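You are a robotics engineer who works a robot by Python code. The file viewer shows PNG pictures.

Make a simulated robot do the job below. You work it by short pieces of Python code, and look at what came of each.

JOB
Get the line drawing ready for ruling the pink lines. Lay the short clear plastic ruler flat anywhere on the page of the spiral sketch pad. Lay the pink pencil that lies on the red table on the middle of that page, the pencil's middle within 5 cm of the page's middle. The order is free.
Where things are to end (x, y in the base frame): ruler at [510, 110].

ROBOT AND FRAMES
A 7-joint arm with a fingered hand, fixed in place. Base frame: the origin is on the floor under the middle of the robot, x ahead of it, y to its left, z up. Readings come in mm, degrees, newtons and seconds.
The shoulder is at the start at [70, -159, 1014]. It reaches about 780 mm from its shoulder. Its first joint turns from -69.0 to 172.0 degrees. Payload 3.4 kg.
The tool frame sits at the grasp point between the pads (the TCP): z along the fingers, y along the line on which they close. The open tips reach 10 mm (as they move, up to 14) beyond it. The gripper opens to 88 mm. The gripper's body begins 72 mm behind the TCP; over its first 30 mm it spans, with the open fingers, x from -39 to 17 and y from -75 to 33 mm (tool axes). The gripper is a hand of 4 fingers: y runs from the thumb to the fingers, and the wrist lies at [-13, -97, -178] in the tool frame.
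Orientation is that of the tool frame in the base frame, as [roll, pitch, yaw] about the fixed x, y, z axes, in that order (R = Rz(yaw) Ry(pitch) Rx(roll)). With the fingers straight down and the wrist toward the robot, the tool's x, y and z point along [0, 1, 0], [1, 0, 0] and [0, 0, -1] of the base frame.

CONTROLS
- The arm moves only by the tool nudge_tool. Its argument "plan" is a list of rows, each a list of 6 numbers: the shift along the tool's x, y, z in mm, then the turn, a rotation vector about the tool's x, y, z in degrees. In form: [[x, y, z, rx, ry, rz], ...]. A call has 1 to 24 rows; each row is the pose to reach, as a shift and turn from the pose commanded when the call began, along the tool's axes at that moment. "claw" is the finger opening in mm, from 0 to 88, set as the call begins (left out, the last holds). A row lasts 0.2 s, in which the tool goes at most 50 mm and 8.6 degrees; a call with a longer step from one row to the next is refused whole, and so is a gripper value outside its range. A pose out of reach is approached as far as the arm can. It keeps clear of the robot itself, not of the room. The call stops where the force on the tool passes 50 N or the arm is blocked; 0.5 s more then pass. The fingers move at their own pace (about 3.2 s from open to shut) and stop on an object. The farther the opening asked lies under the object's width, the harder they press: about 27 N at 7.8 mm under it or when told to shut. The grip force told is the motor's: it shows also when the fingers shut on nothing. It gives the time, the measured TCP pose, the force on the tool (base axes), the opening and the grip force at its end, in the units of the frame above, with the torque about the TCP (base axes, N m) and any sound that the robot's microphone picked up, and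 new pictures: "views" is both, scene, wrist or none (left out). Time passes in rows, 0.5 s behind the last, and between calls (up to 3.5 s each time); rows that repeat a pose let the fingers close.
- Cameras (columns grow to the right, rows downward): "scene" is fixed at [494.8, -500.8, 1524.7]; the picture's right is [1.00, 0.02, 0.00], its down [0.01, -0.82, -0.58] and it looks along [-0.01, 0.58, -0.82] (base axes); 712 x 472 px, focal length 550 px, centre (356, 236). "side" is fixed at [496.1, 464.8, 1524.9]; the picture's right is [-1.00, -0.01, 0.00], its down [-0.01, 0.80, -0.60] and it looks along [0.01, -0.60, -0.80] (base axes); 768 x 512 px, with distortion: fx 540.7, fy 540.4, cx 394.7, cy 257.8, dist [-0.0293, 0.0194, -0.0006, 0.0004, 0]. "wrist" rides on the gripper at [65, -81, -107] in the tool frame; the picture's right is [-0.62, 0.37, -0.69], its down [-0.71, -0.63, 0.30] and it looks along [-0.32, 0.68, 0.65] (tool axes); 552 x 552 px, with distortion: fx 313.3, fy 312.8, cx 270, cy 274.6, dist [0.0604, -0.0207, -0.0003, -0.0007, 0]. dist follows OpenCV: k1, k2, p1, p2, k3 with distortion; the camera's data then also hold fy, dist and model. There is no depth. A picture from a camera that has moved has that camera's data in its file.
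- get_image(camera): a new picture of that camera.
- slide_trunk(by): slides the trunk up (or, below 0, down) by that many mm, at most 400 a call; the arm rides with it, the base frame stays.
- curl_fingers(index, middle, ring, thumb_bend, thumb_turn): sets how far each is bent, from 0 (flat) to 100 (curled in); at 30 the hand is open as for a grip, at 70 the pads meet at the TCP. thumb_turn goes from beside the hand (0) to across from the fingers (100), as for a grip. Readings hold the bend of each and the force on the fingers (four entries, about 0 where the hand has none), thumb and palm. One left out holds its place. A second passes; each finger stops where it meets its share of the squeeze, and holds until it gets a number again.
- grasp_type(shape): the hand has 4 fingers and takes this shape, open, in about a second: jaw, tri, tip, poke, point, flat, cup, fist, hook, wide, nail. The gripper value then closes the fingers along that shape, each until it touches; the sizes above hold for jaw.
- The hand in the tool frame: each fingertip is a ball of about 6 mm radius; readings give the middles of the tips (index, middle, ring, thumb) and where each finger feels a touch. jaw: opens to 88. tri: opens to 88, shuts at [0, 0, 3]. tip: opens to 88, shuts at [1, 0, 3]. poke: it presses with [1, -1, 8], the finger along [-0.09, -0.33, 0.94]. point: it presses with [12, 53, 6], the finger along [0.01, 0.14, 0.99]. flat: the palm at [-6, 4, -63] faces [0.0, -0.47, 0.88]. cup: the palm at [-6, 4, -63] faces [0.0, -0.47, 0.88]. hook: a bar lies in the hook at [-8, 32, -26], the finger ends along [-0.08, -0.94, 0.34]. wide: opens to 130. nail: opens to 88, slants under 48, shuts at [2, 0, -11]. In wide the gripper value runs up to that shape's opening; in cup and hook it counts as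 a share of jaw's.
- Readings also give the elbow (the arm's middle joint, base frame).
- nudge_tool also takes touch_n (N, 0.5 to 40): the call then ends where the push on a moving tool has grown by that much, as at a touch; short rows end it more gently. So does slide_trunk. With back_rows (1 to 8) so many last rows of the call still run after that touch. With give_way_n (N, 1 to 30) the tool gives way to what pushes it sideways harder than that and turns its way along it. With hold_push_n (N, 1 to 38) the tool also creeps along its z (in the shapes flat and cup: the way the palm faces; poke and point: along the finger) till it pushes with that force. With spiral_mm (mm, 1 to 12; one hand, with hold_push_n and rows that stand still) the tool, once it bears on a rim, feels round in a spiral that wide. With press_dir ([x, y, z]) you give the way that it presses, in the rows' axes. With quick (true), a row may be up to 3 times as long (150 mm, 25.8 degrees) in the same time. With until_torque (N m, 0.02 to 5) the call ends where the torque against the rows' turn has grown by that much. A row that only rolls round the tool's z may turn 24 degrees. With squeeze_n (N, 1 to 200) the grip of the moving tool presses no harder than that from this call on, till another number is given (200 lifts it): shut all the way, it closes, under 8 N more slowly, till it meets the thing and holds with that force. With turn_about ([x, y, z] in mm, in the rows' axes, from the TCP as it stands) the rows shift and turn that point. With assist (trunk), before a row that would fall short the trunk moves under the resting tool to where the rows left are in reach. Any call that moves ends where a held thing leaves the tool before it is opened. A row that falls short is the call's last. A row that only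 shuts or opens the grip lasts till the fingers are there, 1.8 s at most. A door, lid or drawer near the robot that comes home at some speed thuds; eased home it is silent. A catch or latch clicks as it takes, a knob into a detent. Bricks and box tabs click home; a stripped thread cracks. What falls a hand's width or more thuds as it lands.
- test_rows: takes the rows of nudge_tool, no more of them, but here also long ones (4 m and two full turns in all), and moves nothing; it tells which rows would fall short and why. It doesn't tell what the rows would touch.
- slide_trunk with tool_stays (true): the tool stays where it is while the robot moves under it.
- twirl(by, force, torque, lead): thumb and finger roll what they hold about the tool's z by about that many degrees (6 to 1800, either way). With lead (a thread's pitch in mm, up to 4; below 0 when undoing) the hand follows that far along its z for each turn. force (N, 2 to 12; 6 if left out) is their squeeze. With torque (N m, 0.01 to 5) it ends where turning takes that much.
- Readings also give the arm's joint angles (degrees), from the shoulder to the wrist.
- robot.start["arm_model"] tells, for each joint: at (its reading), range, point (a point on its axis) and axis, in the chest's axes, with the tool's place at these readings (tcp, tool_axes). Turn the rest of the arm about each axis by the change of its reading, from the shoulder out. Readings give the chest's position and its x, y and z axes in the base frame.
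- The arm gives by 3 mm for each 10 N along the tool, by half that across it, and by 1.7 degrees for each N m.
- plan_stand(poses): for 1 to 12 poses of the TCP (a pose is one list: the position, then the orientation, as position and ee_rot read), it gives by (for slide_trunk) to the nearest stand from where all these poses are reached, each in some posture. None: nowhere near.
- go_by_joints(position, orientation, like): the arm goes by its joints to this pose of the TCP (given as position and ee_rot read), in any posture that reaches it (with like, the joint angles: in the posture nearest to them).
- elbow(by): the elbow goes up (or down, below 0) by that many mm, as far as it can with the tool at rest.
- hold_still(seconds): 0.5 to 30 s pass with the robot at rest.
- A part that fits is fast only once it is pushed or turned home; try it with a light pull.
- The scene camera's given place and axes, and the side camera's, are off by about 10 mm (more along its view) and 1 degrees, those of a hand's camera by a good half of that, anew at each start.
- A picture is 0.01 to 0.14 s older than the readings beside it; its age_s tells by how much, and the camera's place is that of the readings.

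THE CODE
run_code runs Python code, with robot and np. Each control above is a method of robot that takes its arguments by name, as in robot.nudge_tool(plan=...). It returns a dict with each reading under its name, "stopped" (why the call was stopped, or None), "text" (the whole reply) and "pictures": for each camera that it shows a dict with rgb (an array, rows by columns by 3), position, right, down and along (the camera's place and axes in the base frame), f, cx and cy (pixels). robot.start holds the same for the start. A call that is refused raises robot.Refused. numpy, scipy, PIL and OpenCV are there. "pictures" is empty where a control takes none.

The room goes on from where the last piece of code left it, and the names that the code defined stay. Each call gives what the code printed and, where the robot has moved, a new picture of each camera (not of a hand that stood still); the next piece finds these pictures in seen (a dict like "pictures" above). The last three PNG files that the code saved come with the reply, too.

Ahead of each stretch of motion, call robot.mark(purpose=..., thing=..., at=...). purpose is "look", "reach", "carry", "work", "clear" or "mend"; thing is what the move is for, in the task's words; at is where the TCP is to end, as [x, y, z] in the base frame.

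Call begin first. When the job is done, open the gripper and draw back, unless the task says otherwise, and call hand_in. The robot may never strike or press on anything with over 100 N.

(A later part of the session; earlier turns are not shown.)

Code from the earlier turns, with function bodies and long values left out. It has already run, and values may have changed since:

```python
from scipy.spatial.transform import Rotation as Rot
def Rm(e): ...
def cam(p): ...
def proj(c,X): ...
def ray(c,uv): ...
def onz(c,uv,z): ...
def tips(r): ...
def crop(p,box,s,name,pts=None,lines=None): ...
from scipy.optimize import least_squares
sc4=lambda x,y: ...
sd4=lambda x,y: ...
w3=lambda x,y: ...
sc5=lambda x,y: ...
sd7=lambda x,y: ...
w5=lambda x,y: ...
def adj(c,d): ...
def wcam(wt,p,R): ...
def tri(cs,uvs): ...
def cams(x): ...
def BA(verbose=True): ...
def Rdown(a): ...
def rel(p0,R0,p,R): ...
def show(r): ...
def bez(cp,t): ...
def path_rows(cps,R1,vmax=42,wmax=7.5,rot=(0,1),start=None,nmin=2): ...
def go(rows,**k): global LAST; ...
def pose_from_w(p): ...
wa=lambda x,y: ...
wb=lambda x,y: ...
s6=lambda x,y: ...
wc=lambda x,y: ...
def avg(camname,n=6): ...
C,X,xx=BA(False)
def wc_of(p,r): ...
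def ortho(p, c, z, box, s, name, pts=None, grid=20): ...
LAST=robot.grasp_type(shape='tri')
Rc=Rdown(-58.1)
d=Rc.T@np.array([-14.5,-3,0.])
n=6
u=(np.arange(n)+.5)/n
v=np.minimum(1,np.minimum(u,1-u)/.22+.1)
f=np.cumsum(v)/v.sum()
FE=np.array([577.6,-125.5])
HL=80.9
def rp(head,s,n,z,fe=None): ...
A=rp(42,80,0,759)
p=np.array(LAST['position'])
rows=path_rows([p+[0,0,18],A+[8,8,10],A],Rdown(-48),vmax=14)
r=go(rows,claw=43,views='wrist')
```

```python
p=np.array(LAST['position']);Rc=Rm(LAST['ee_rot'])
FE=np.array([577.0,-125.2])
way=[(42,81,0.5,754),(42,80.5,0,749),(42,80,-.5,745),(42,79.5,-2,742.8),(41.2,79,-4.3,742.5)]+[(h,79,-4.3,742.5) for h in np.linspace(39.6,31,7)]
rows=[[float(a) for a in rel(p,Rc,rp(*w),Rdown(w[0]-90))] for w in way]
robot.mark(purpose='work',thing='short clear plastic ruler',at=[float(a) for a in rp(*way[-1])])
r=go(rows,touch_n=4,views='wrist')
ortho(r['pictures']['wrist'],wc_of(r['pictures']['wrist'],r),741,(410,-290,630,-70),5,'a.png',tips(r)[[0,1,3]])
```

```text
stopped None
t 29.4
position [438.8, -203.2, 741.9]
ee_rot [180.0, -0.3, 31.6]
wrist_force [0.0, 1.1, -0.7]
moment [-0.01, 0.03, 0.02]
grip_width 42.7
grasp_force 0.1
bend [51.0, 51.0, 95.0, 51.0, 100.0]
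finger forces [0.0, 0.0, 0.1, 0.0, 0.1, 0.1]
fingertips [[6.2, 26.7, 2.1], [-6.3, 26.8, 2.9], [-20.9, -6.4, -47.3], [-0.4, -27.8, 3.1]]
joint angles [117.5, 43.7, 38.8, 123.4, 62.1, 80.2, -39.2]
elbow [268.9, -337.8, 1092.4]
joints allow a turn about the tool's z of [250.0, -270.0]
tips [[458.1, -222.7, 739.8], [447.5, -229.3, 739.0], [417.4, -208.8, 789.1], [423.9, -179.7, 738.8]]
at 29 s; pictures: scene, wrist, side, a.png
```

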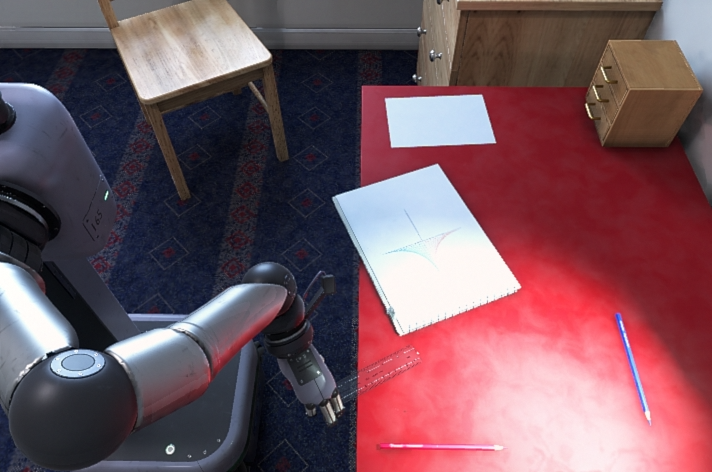

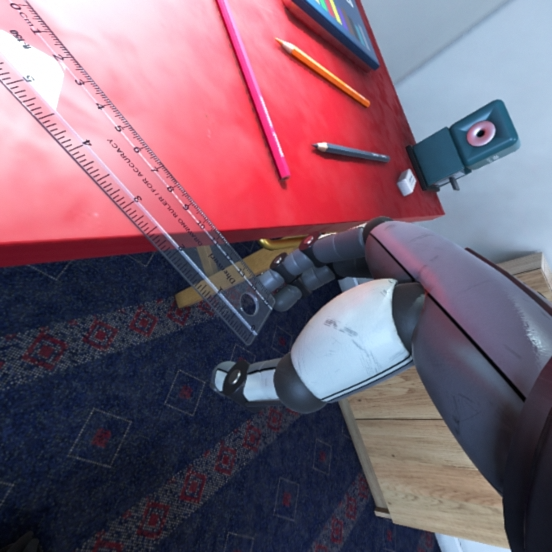

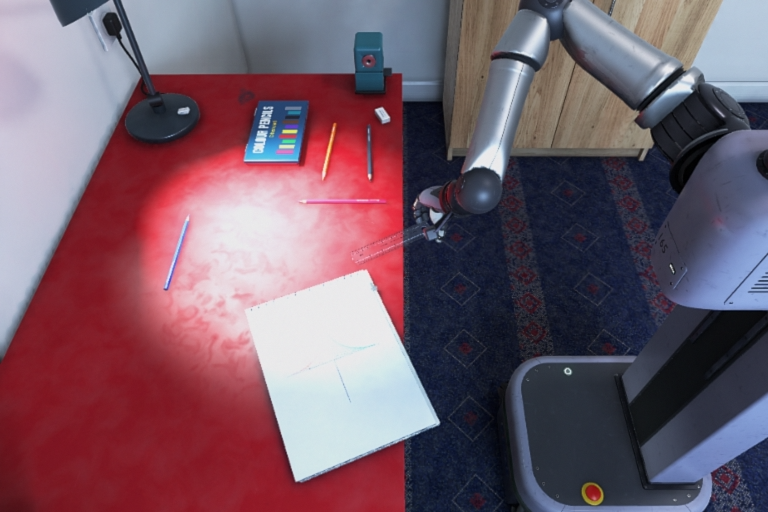

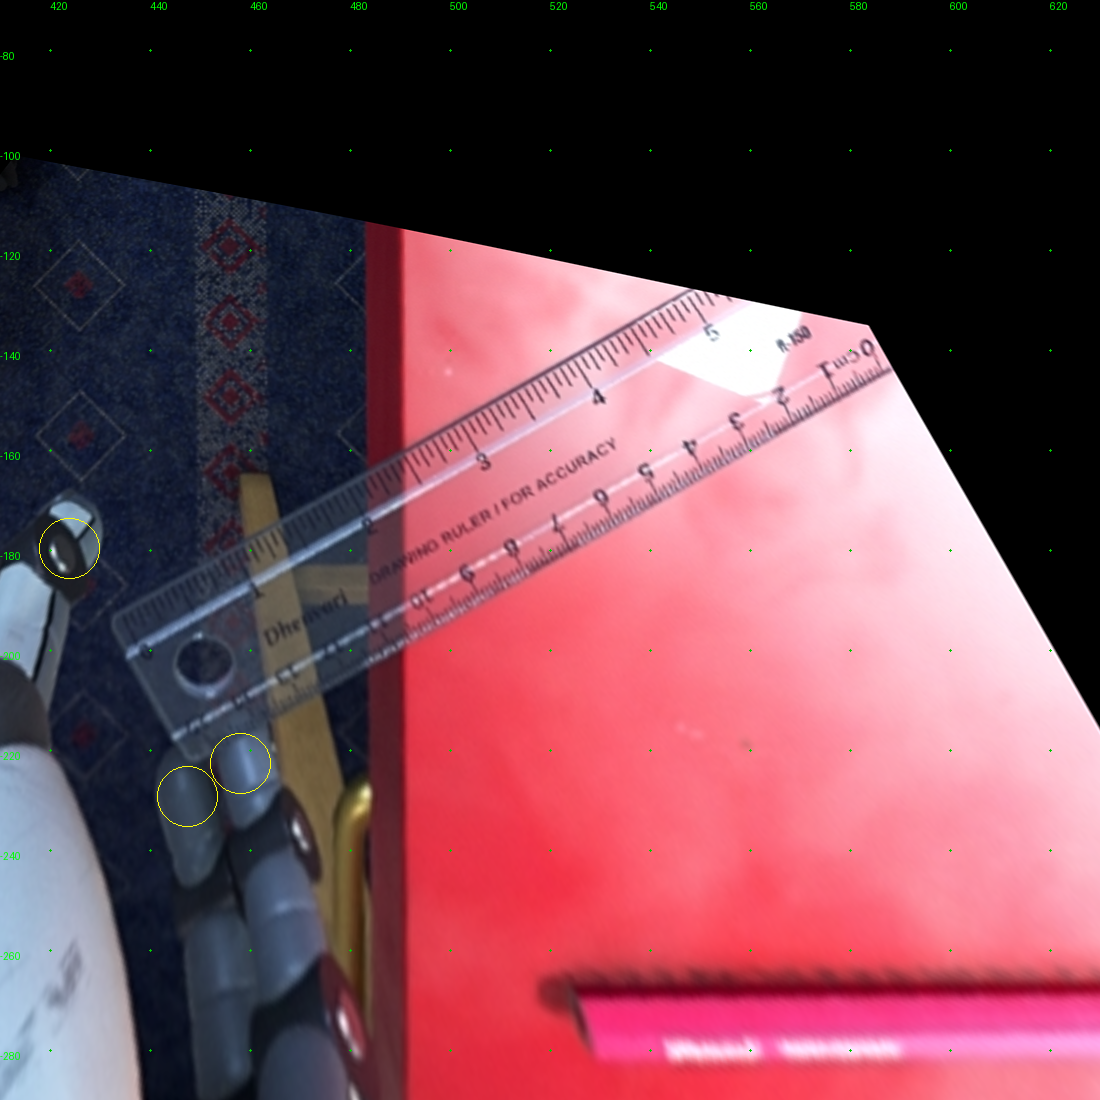

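```python
FE=np.array([581.1,-128.8])
p=np.array(LAST['position']);Rc=Rm(LAST['ee_rot'])
G=rp(29.3,55,0.3,742.3);print(G)
robot.mark(purpose='reach',thing='short clear plastic ruler',at=[float(a) for a in G])
rows=path_rows([rp(29.3,75,0.5,742.3),rp(29.3,68,0.3,742.3),G],Rdown(29.3-90),vmax=6)
r=go(rows)
if abs(r['wrist_force'][0])<2.5 and max(r['finger forces'])<.6:
    r=go([[0,0,0,0,0,0]]*3,claw=0,squeeze_n=5,views='wrist')
    crop(r['pictures']['wrist'],(150,200,370,420),5,'b.png')
    ortho(r['pictures']['wrist'],wc_of(r['pictures']['wrist'],r),741,(410,-290,630,-70),5,'a.png',tips(r)[[0,1,3]])
```

```text
[ 462.73260061 -195.56869597  742.3       ]
stopped None
t 31.1
position [463.6, -194.3, 740.6]
ee_rot [179.9, 0.1, 29.1]
wrist_force [-0.1, -0.3, -0.6]
moment [-0.01, 0.0, 0.01]
grip_width 42.7
grasp_force 0.0
bend [51.0, 51.0, 95.0, 51.0, 100.0]
finger forces [0.0, 0.1, 0.1, 0.1, 0.1, 0.0]
fingertips [[6.2, 26.7, 2.1], [-6.3, 26.8, 2.9], [-20.9, -6.4, -47.3], [-0.4, -27.8, 3.1]]
joint angles [114.5, 40.1, 42.4, 116.3, 65.8, 80.6, -40.8]
elbow [285.8, -325.0, 1087.6]
joints allow a turn about the tool's z of [250.0, -270.0]
tips [[482.0, -214.6, 738.5], [471.1, -220.8, 737.8], [442.3, -198.8, 787.9], [449.7, -170.2, 737.5]]
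stopped None
t 32.9
position [463.7, -194.5, 740.7]
ee_rot [-179.9, 0.1, 29.2]
wrist_force [-0.3, 0.2, 0.8]
moment [0.02, 0.01, 0.0]
grip_width 10.6
grasp_force 0.0
bend [65.0, 67.0, 95.0, 65.0, 100.0]
finger forces [0.4, 0.0, 0.2, 0.0, 0.4, 0.0]
fingertips [[6.6, 11.4, 2.4], [-6.3, 9.1, 2.6], [-20.9, -6.4, -47.3], [-0.1, -12.0, 3.9]]
joint angles [114.5, 40.1, 42.4, 116.3, 65.8, 80.6, -40.8]
elbow [285.8, -325.0, 1087.6]
mean force [0.09, 0.18, 0.0]
touch [None, None, None, [0.8, -7.1, 0.7]]
joints allow a turn about the tool's z of [250.0, -270.0]
tips [[475.0, -201.2, 738.3], [462.6, -205.5, 738.1], [442.4, -199.1, 788.0], [457.7, -184.1, 736.8]]
at 33 s; pictures: scene, wrist, side, b.png, a.png
```

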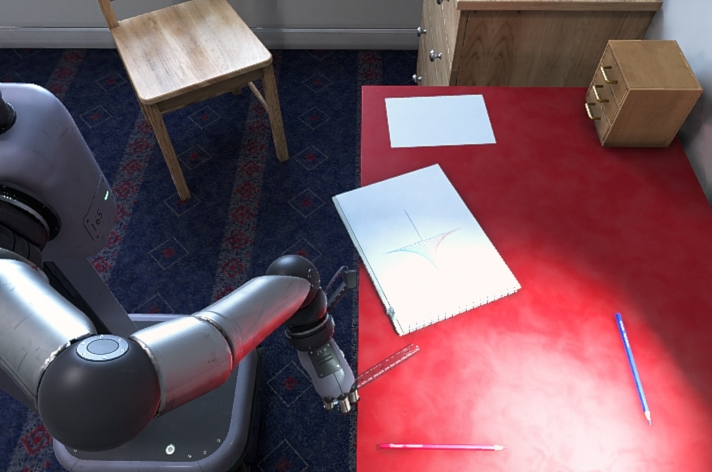

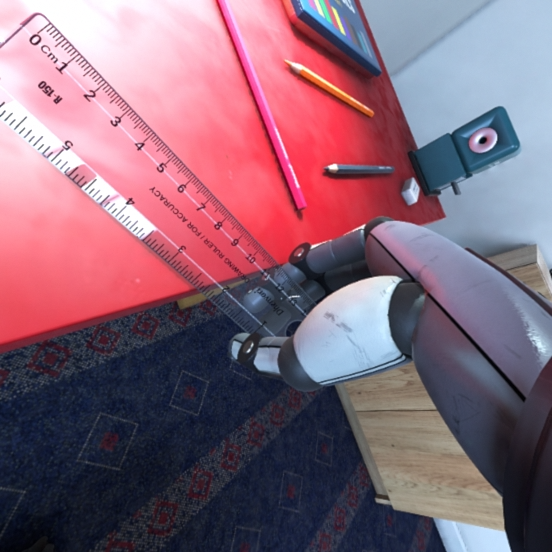

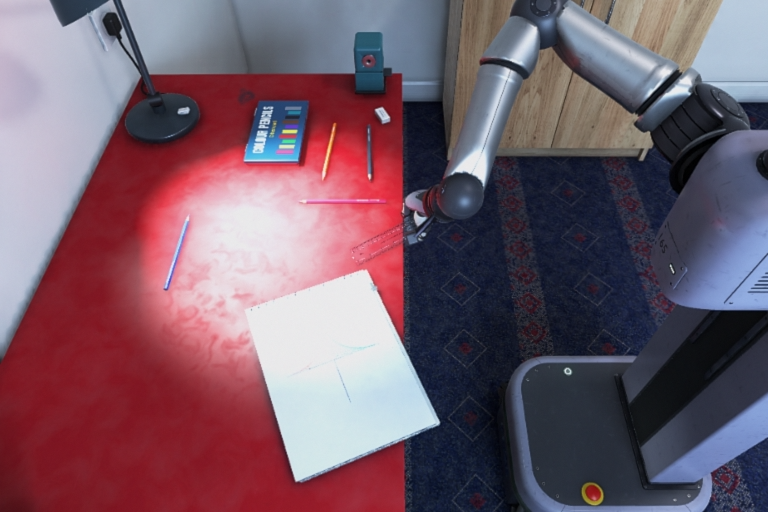

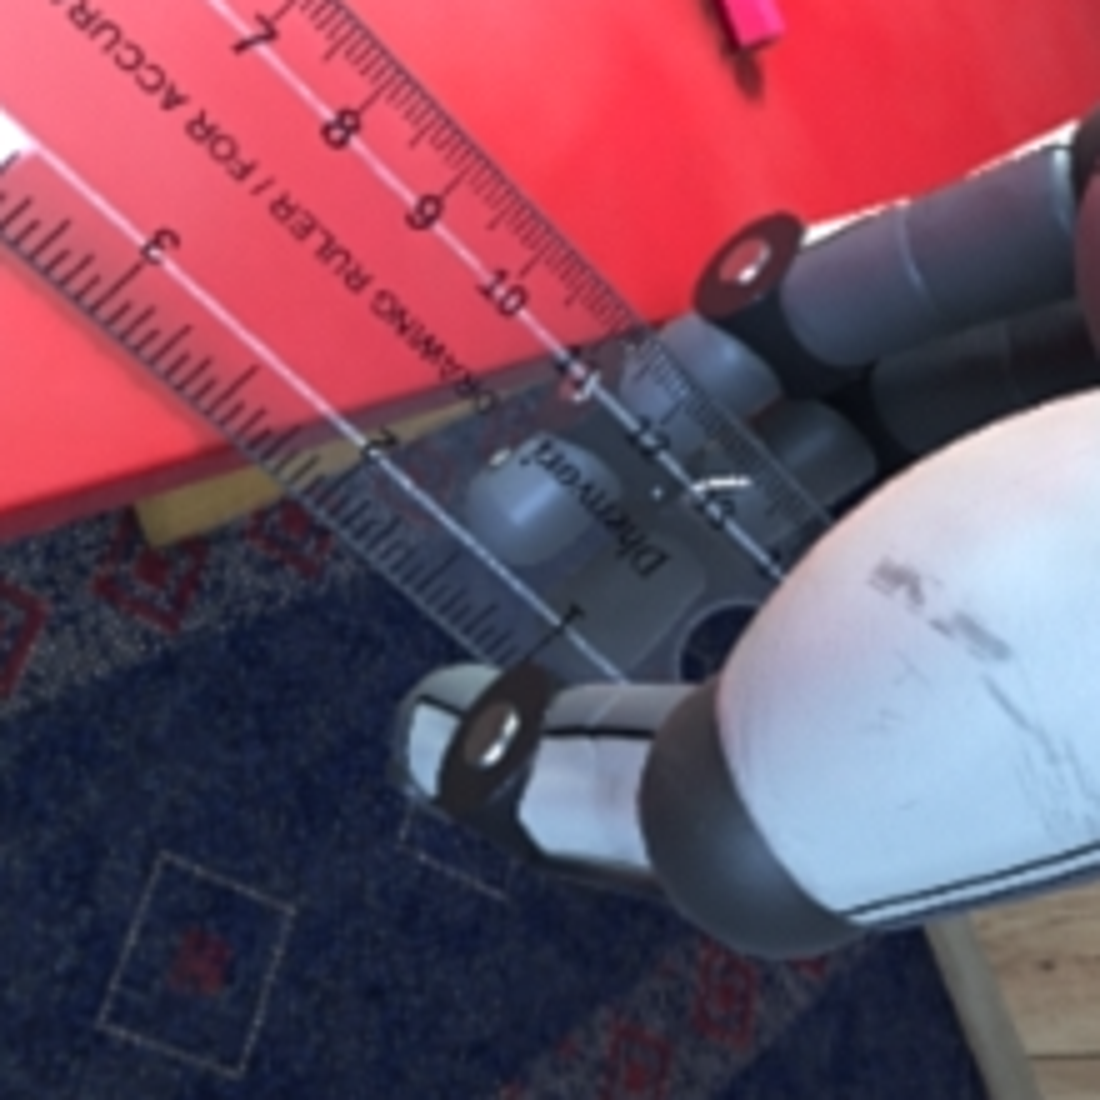

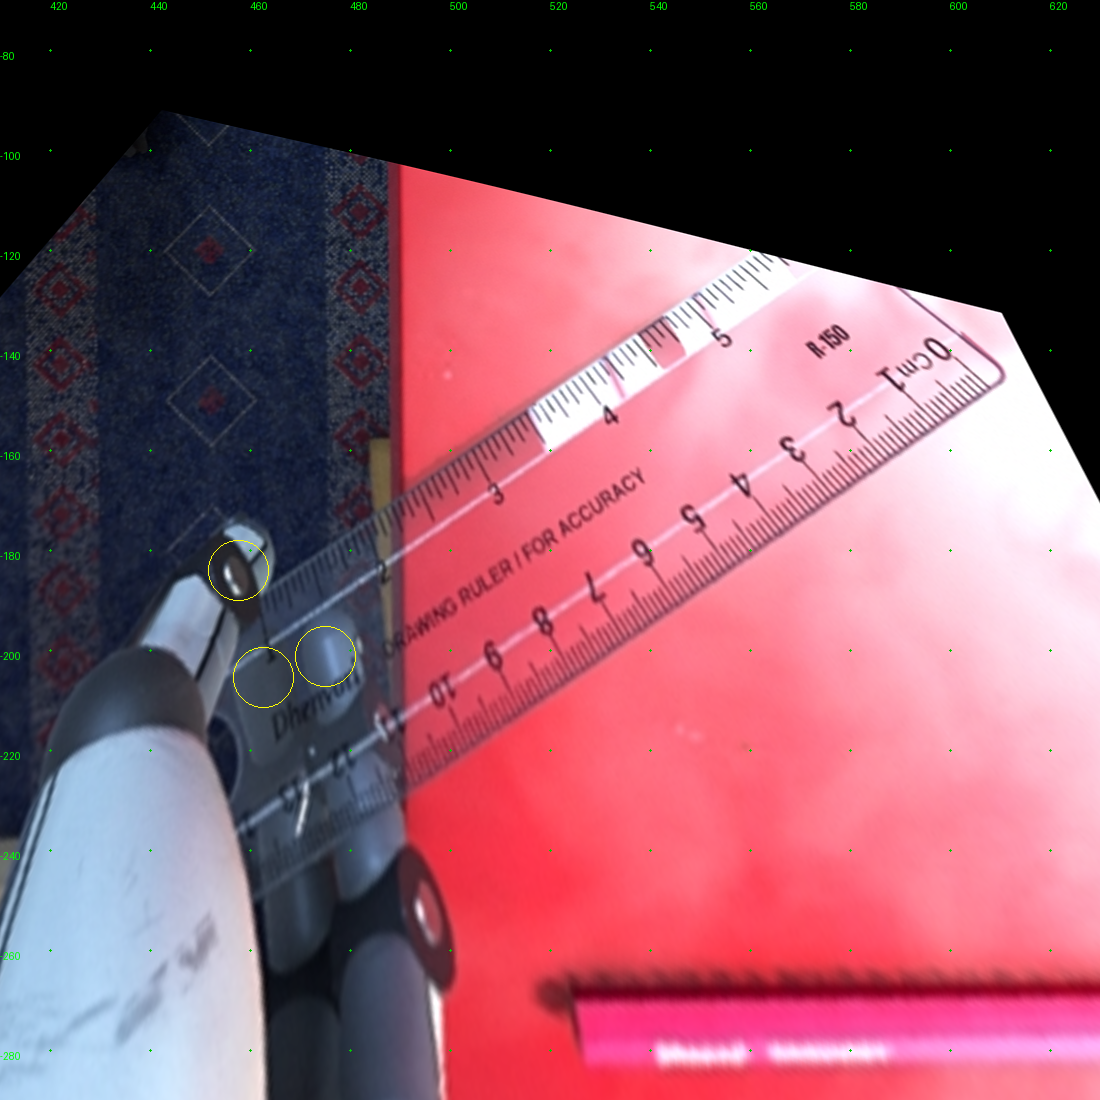

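```python
LAST=robot.hold_still(seconds=0.5);show(LAST)
W=avg('wrist',2)
crop(W,(0,0,400,420),3,'a.png')
crop(avg('scene',3),(300,330,440,430),8,'b.png')
crop(avg('side',3),(335,190,450,280),9,'c.png')
```

```text
stopped None
t 33.4
position [463.7, -194.5, 740.7]
ee_rot [-179.9, 0.1, 29.2]
wrist_force [-0.2, -0.5, 0.2]
moment [-0.01, 0.0, 0.0]
grip_width 1.6
grasp_force 4.4
bend [69.0, 71.0, 95.0, 66.0, 100.0]
finger forces [0.1, 0.0, 0.1, 0.0, 0.0, 0.0]
fingertips [[8.3, 4.8, 3.2], [-6.8, 2.9, 2.4], [-20.9, -6.4, -47.3], [-0.1, -12.0, 3.9]]
joint angles [114.5, 40.1, 42.4, 116.3, 65.8, 80.6, -40.8]
elbow [285.8, -325.0, 1087.6]
mean force [0.24, 0.17, -0.27]
tips [[473.3, -194.6, 737.5], [459.2, -200.3, 738.3], [442.4, -199.1, 788.0], [457.7, -184.1, 736.8]]
at 33 s; pictures: scene, wrist, side, a.png, b.png, c.png
```

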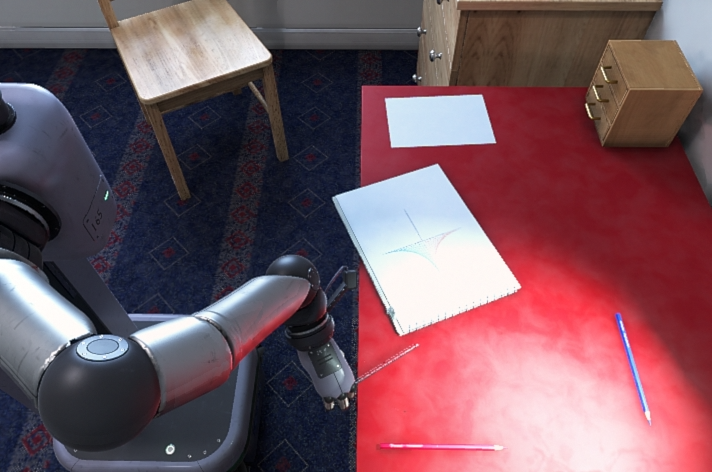

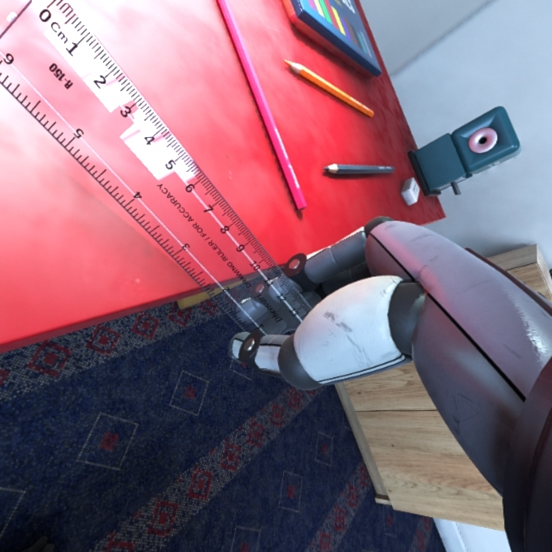

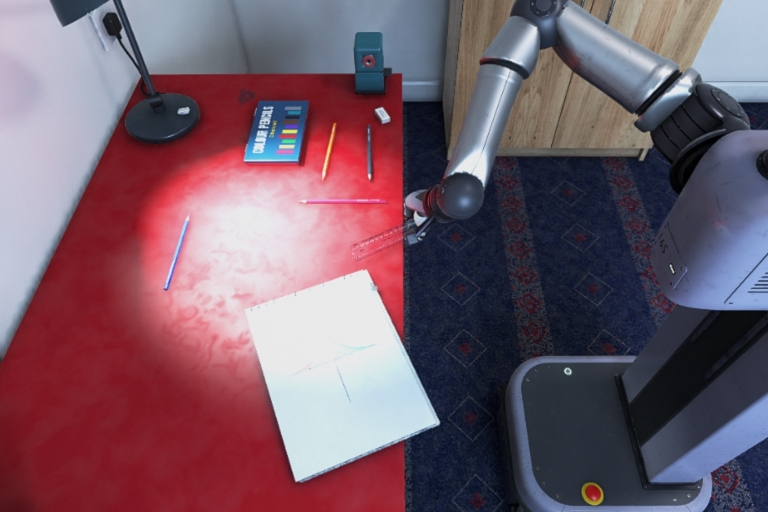

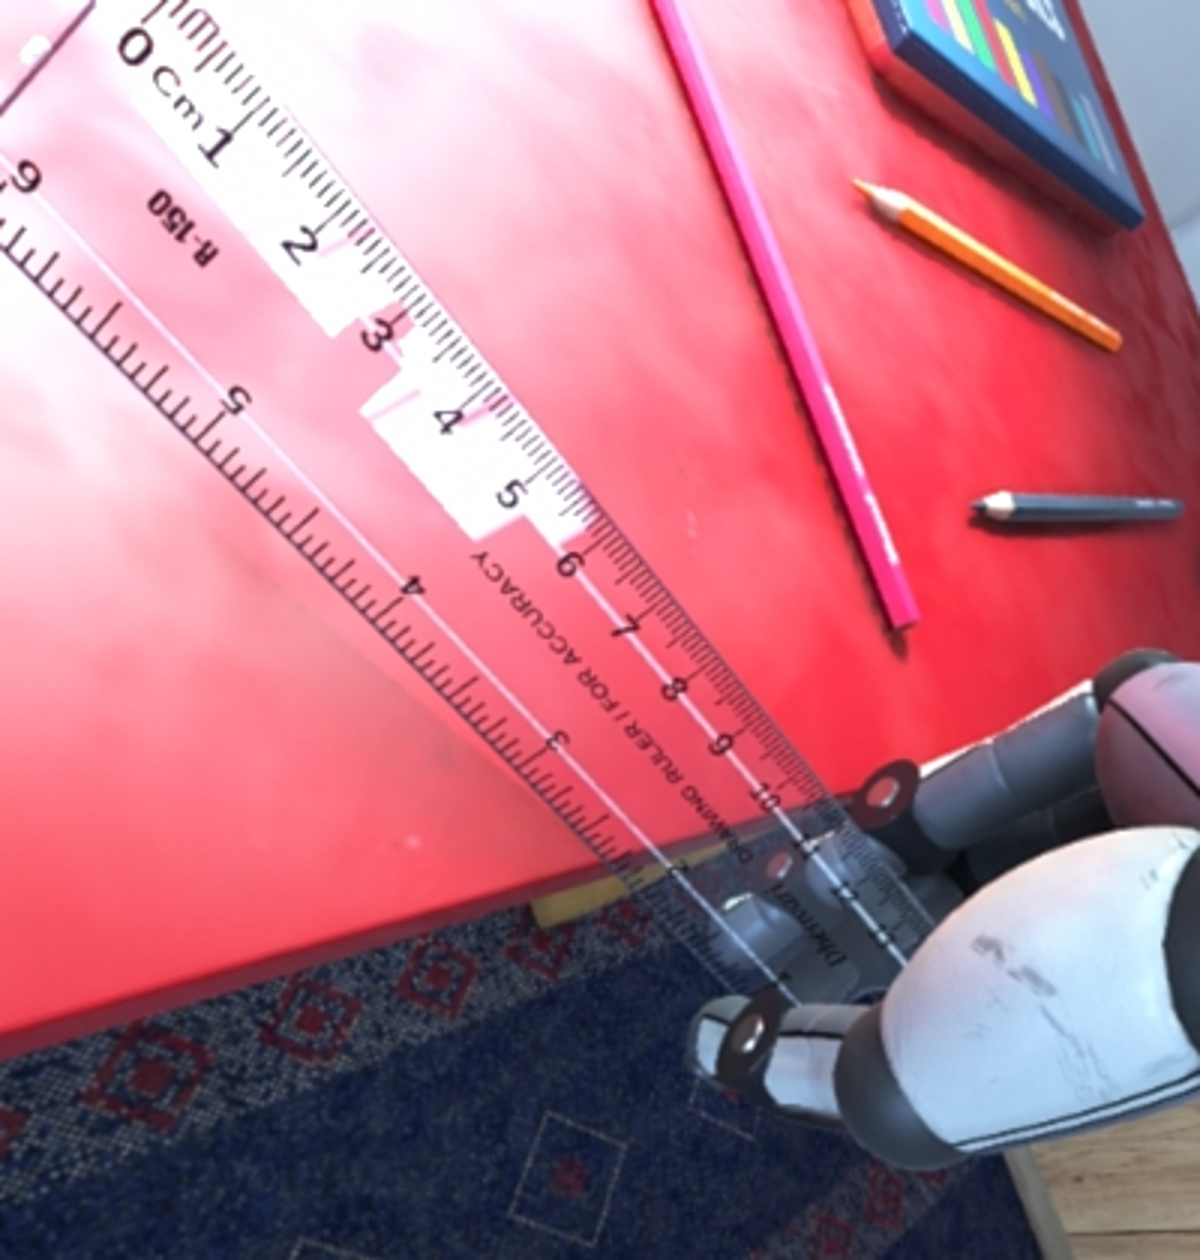

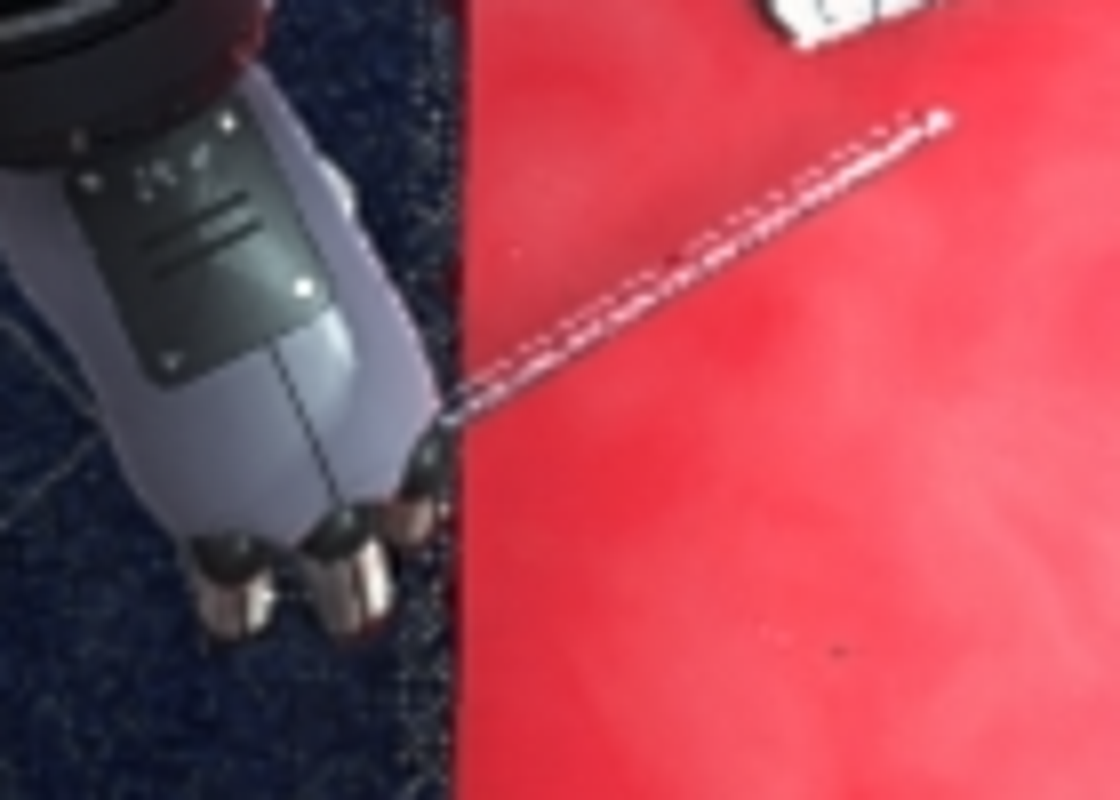

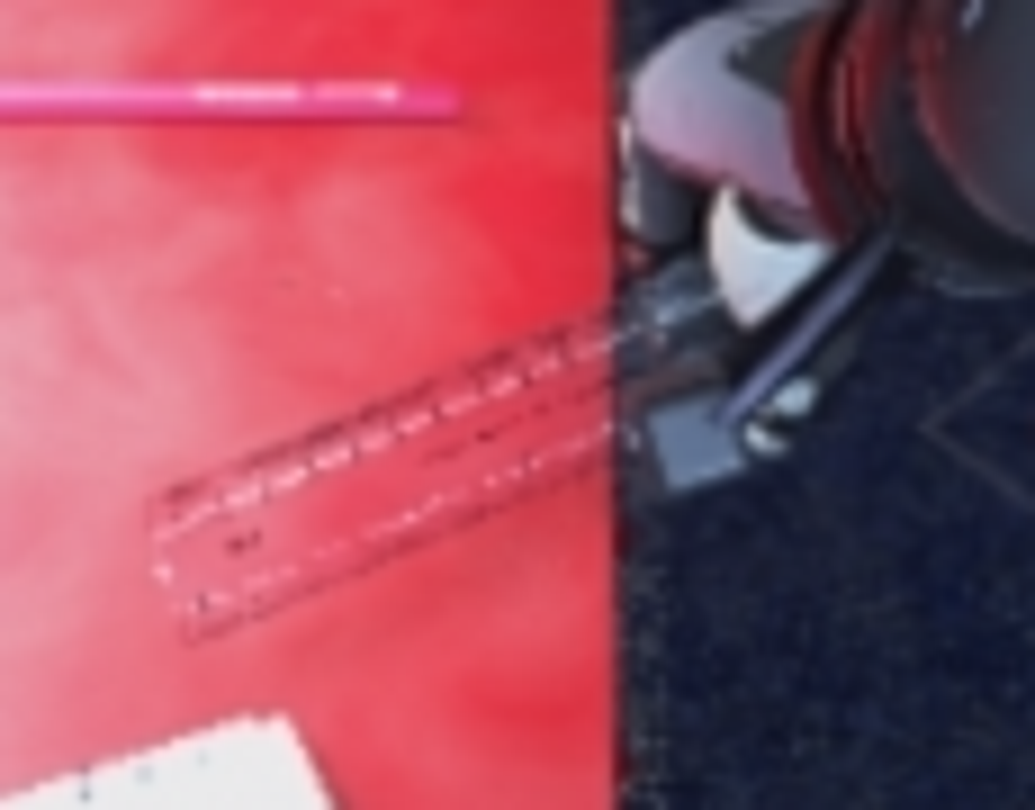

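```python
h=np.radians(29.3);aa=np.array([np.cos(h),np.sin(h)]);nn=np.array([aa[1],-aa[0]])
for k,(u,v) in {'c0':(866,348),'c2':(780,396),'c5':(646,471),'c8':(511,547),'c10':(421,599),'i5':(711,333),'i4':(598,397),'i3':(484,461),'i2':(369,526),'i1':(256,590),'hole':(204,664)}.items():
    q=np.array([410+u/5,-70-v/5])-[510.5,-168.3];print(k,round(q@aa,1),round(q@nn,1))
```

```text
c0 77.4 10.5
c2 57.7 10.5
c5 27.0 10.5
c8 -3.9 10.5
c10 -24.7 10.8
i5 51.9 -7.2
i4 25.9 -7.1
i3 -0.2 -7.1
i2 -26.7 -7.0
i1 -52.6 -6.9
hole -68.9 0.9
at 33 s; pictures: none, as the robot has not moved
```

```python
def mod(k):
    i=int(k[1:]); return [75-10*i,8.8,0] if k[0]=='c' else [25.4*(i-3),-8.4,0]
def ruler_pose(obs,x0=None):
    M=np.array([mod(k) for k in obs],float);U=np.array(list(obs.values()),float)
    def res(x): return (proj(C['wt'],Rot.from_euler('xyz',x[3:],degrees=True).apply(M)+x[:3])-U).ravel()
    o=least_squares(res,[55,0,-10,-50,0,0] if x0 is None else x0)
    x=o.x;R=Rot.from_euler('xyz',x[3:],degrees=True)
    print('pose in tool',x.round(1),'rms',np.sqrt(np.mean(o.fun**2)).round(2))
    for nm,q in {'low near':[-80,-16,0],'low at grip':[-55,-16,0],'low far':[80,-16,0],'high at grip':[-55,16,0],'high far':[80,16,0]}.items(): print(nm,(R.apply(q)+x[:3]).round(1))
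    return x
obs={'c0':(133,45),'c1':(216,148),'c2':(300,245),'c3':(377,334),'c4':(447,418),'c5':(511,494),'c6':(570,564),'c7':(625,628),'c8':(674,689),'c9':(721,745),'c10':(765,796),'i5':(236,400),'i4':(412,587),'i3':(554,740),'i2':(677,868),'i1':(781,976)}
xr=ruler_pose({k:(u/3,v/3) for k,(u,v) in obs.items()})
```

```text
pose in tool [ 53.4  -3.3 -18.7 -63.4   3.   -2.5] rms 1.13
low near [-25.9  -7.   -0.2]
low at grip [-1.  -8.  -1.5]
low far [133.7 -14.   -8.7]
high at grip [ -1.9   6.3 -30.1]
high far [132.8   0.4 -37.3]
at 33 s; pictures: none, as the robot has not moved
```

```python
def mod(k):
    i=int(k[1:]); return [(77.7-10.2*i)*.99,8.7,0] if k[0]=='c' else [(26.15*(i-3)-.3)*.99,-8.7,0]
xr=ruler_pose({k:(u/3,v/3) for k,(u,v) in obs.items()})
q=onz(C['side'],(335+185/9,190+650/9),740);print(q,Rm(LAST['ee_rot']).T@(q-LAST['position']))
cw=wc_of(W,LAST)
for u in [(0,245),(300,560),(630,895)]:
    q=onz(cw,(u[0]/3,u[1]/3),740);print(q,Rm(LAST['ee_rot']).T@(q-LAST['position']))
```

```text
pose in tool [ 52.5  -1.4 -16.8 -62.5   4.2  -3.3] rms 0.62
low near [-26.6  -4.2   3.2]
low at grip [-1.7 -5.6  1.4]
low far [132.8 -13.5  -8.4]
high at grip [ -2.9   9.2 -26.9]
high far [131.6   1.4 -36.7]
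[ 575.39784008 -124.11639629  740.        ] [131.84185243  -6.94570067   0.48201665]
[ 576.33637243 -124.20412614  740.        ] [132.61831699  -6.41125045   0.47972867]
[ 538.8024122  -144.13219413  740.        ] [90.13205872 -7.32677418  0.55547926]
[ 484.79450993 -174.70872646  740.        ] [28.07040637 -6.98393232  0.66319918]
at 33 s; pictures: none, as the robot has not moved
```

```python
p=np.array(LAST['position']);Rc=Rm(LAST['ee_rot'])
robot.mark(purpose='mend',thing='short clear plastic ruler',at=[float(a) for a in p+Rc@[0,-5,-15]])
r=go([[0,-2,0,0,0,0],[0,-4,0,0,0,0],[0,-5,-1,0,0,0],[0,-5,-4,0,0,0],[0,-5,-8,0,0,0],[0,-5,-12,0,0,0],[0,-5,-15,0,0,0]],claw=16,views='wrist')
crop(r['pictures']['wrist'],(0,0,400,420),3,'a.png')
```

```text
stopped None
t 35.3
position [461.4, -190.9, 758.2]
ee_rot [-179.9, 0.1, 29.2]
wrist_force [-0.6, -0.1, -0.8]
moment [-0.02, 0.04, 0.01]
grip_width 15.2
grasp_force 0.0
bend [63.0, 63.0, 95.0, 63.0, 100.0]
finger forces [0.0, 0.0, 0.1, 0.1, 0.0, 0.0]
fingertips [[7.1, 14.4, 4.6], [-7.1, 14.3, 2.7], [-20.9, -6.4, -47.3], [0.2, -15.1, 2.1]]
joint angles [116.8, 40.4, 43.2, 117.8, 67.8, 82.1, -41.5]
elbow [280.7, -325.2, 1096.2]
joints allow a turn about the tool's z of [290.0, -90.0]
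tips [[474.6, -200.0, 753.6], [462.2, -206.8, 755.5], [440.1, -195.5, 805.5], [454.2, -177.6, 756.1]]
at 35 s; pictures: scene, wrist, side, a.png
```

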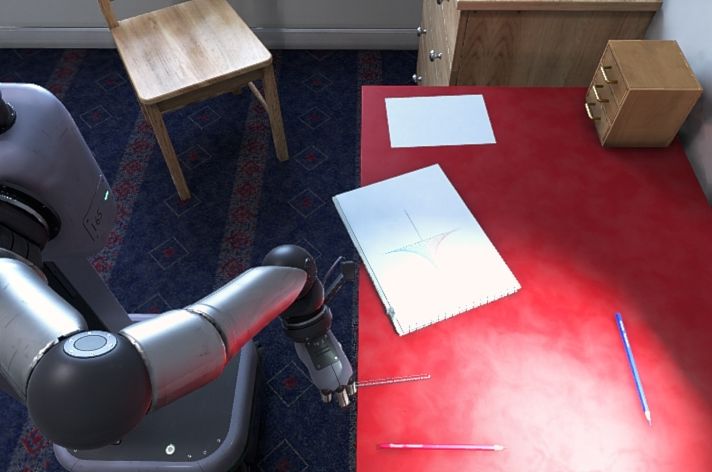

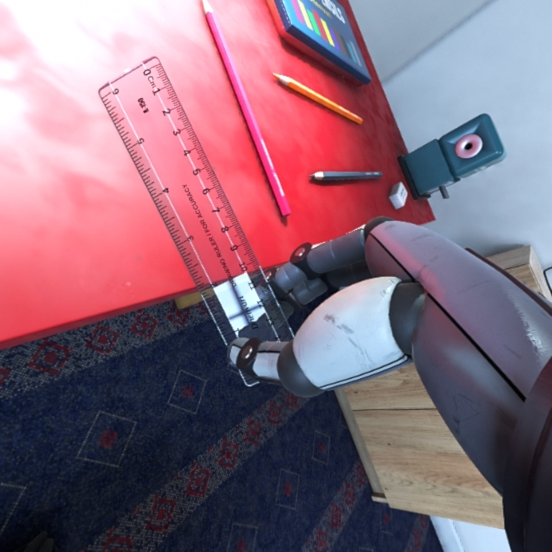

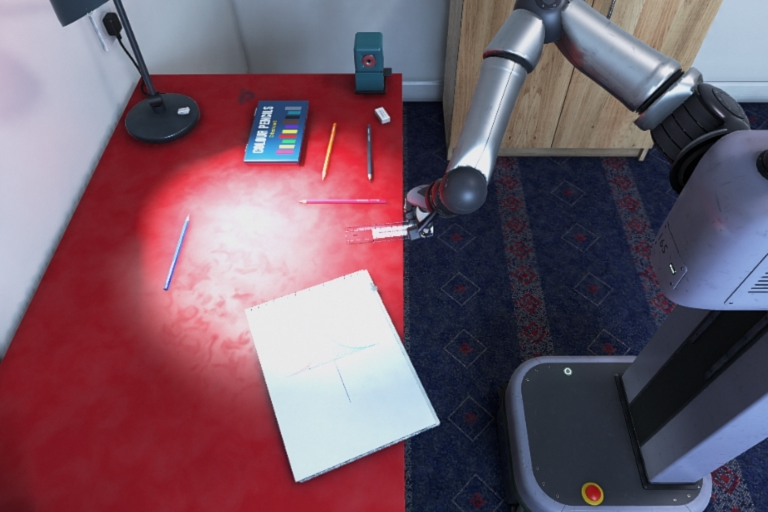

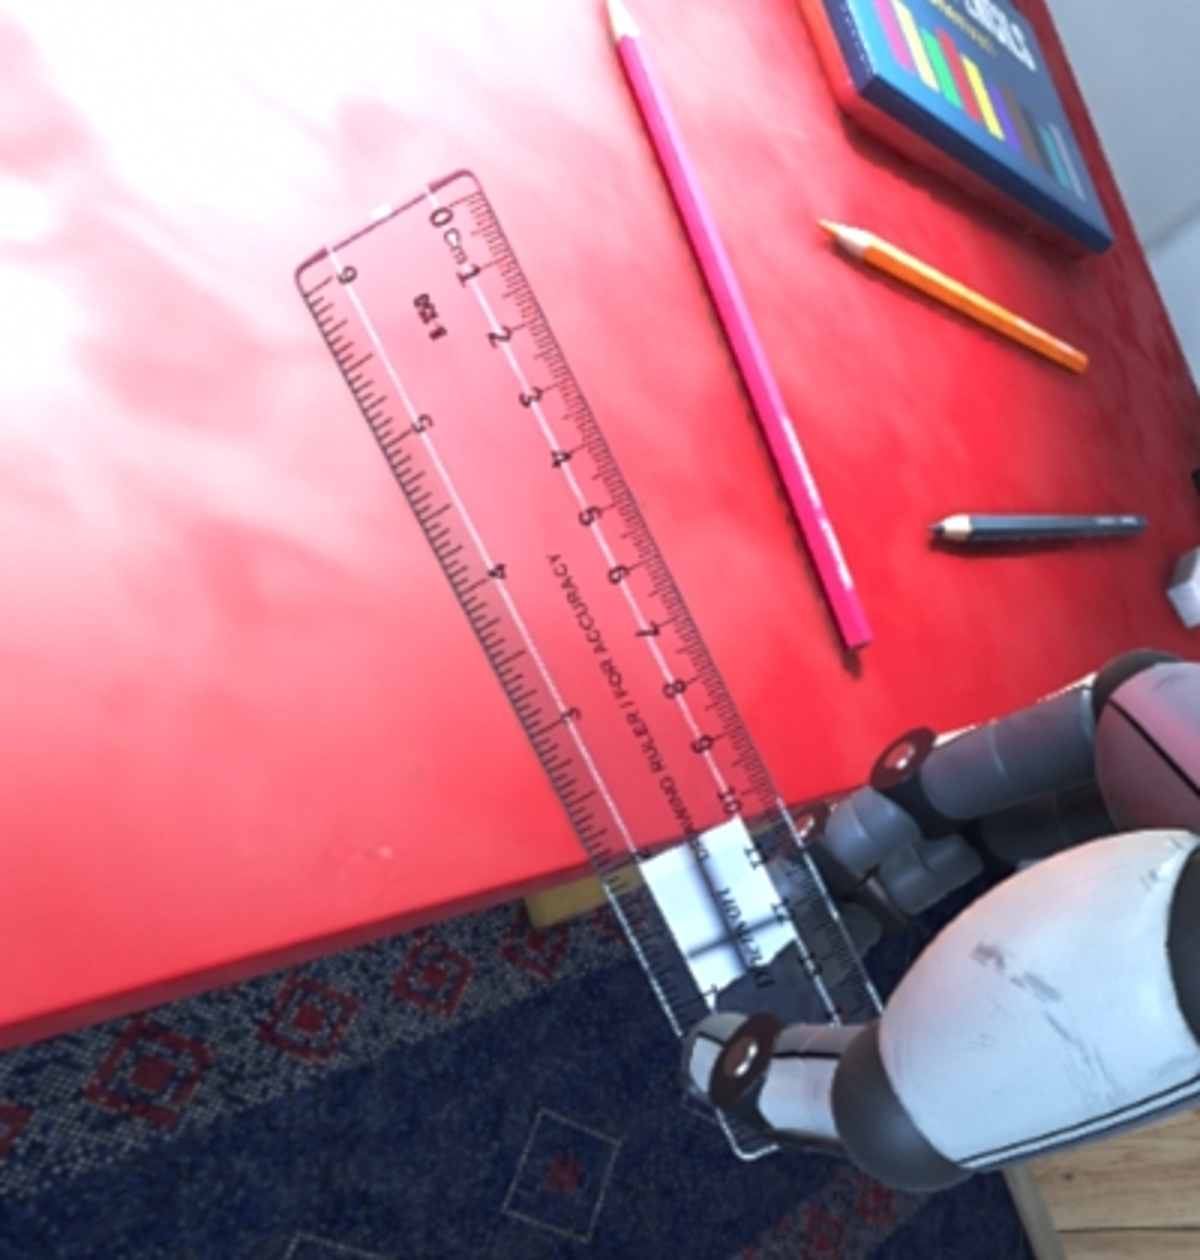

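```python
obs={'c0':(441,216),'c1':(470,273),'c2':(500,336),'c3':(531,397),'c4':(561,459),'c5':(590,516),'c6':(619,574),'c7':(647,631),'c8':(674,690),'c9':(701,746),'c10':(729,800),'i6':(347,274),'i5':(422,423),'i4':(496,572),'i3':(570,716),'i2':(642,855),'i1':(710,991)}
xr=ruler_pose({k:(u/3,v/3) for k,(u,v) in obs.items()})
W=avg('wrist',1);cw=wc_of(W,LAST)
for u in [(293,272),(450,590),(600,880),(742,1160)]:
    q=onz(cw,(u[0]/3,u[1]/3),740);print(q,Rm(LAST['ee_rot']).T@(q-LAST['position']))
crop(W,(0,0,400,420),3,'a.png')
```

```text
pose in tool [ 50.3  19.1   2.1 -57.8  -0.2  21.3] rms 0.56
low near [-21.2 -17.9  15.4]
low at grip [ 2.1 -8.8 15.5]
low far [127.9  40.3  15.8]
high at grip [ -4.    7.1 -11.6]
high far [121.7  56.2 -11.2]
[ 595.01193374 -163.74219749  740.        ] [129.91357018  41.50853318  17.90086678]
[ 540.35365649 -170.46265697  740.        ] [78.92258986 20.70958913 18.0261641 ]
[ 487.2268361  -178.63165699  740.        ] [28.56176658  1.92223913 18.14685068]
[ 433.80840973 -186.89193009  740.        ] [-22.09813399 -16.92769836  18.2681685 ]
at 35 s; pictures: a.png
```

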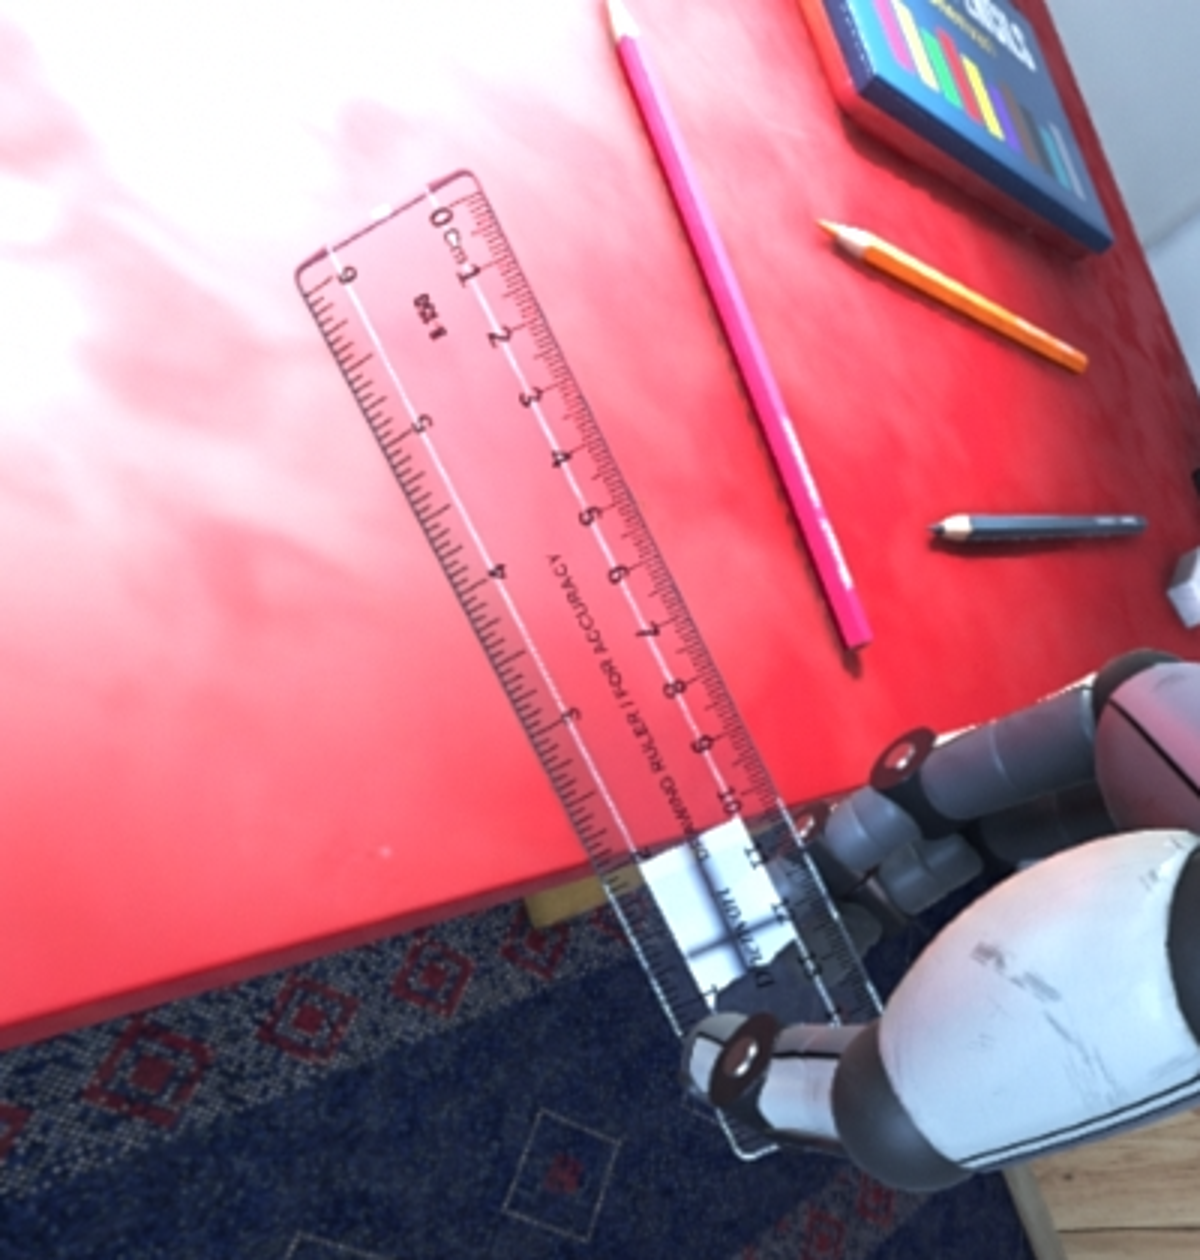

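```python
r=go([[0,0,0,0,0,0]]*4,claw=0,squeeze_n=12,views='wrist')
crop(r['pictures']['wrist'],(0,0,400,420),3,'a.png')
```

```text
stopped None
t 37.1
position [461.7, -190.9, 758.2]
ee_rot [-179.9, 0.1, 29.2]
wrist_force [-0.1, 0.2, 0.1]
moment [0.01, 0.0, 0.0]
grip_width 0.2
grasp_force 8.6
bend [70.0, 71.0, 100.0, 70.0, 100.0]
finger forces [4.5, 5.7, 0.1, 0.1, 8.5, 0.1]
fingertips [[6.7, 2.1, 2.9], [-6.8, 3.7, 2.9], [-21.2, -6.4, -53.1], [-0.2, -6.9, 1.5]]
joint angles [116.8, 40.3, 43.2, 117.8, 67.9, 82.1, -41.5]
elbow [280.7, -325.2, 1096.2]
mean force [-0.1, 0.04, 0.02]
touch [[7.2, -1.2, 3.5], [-4.8, 0.4, 3.2], None, [1.6, -2.9, 3.0]]
joints allow a turn about the tool's z of [290.0, -90.0]
tips [[468.6, -189.5, 755.3], [457.6, -197.4, 755.3], [440.2, -195.7, 811.3], [458.2, -185.0, 756.7]]
at 37 s; pictures: scene, wrist, side, a.png
```

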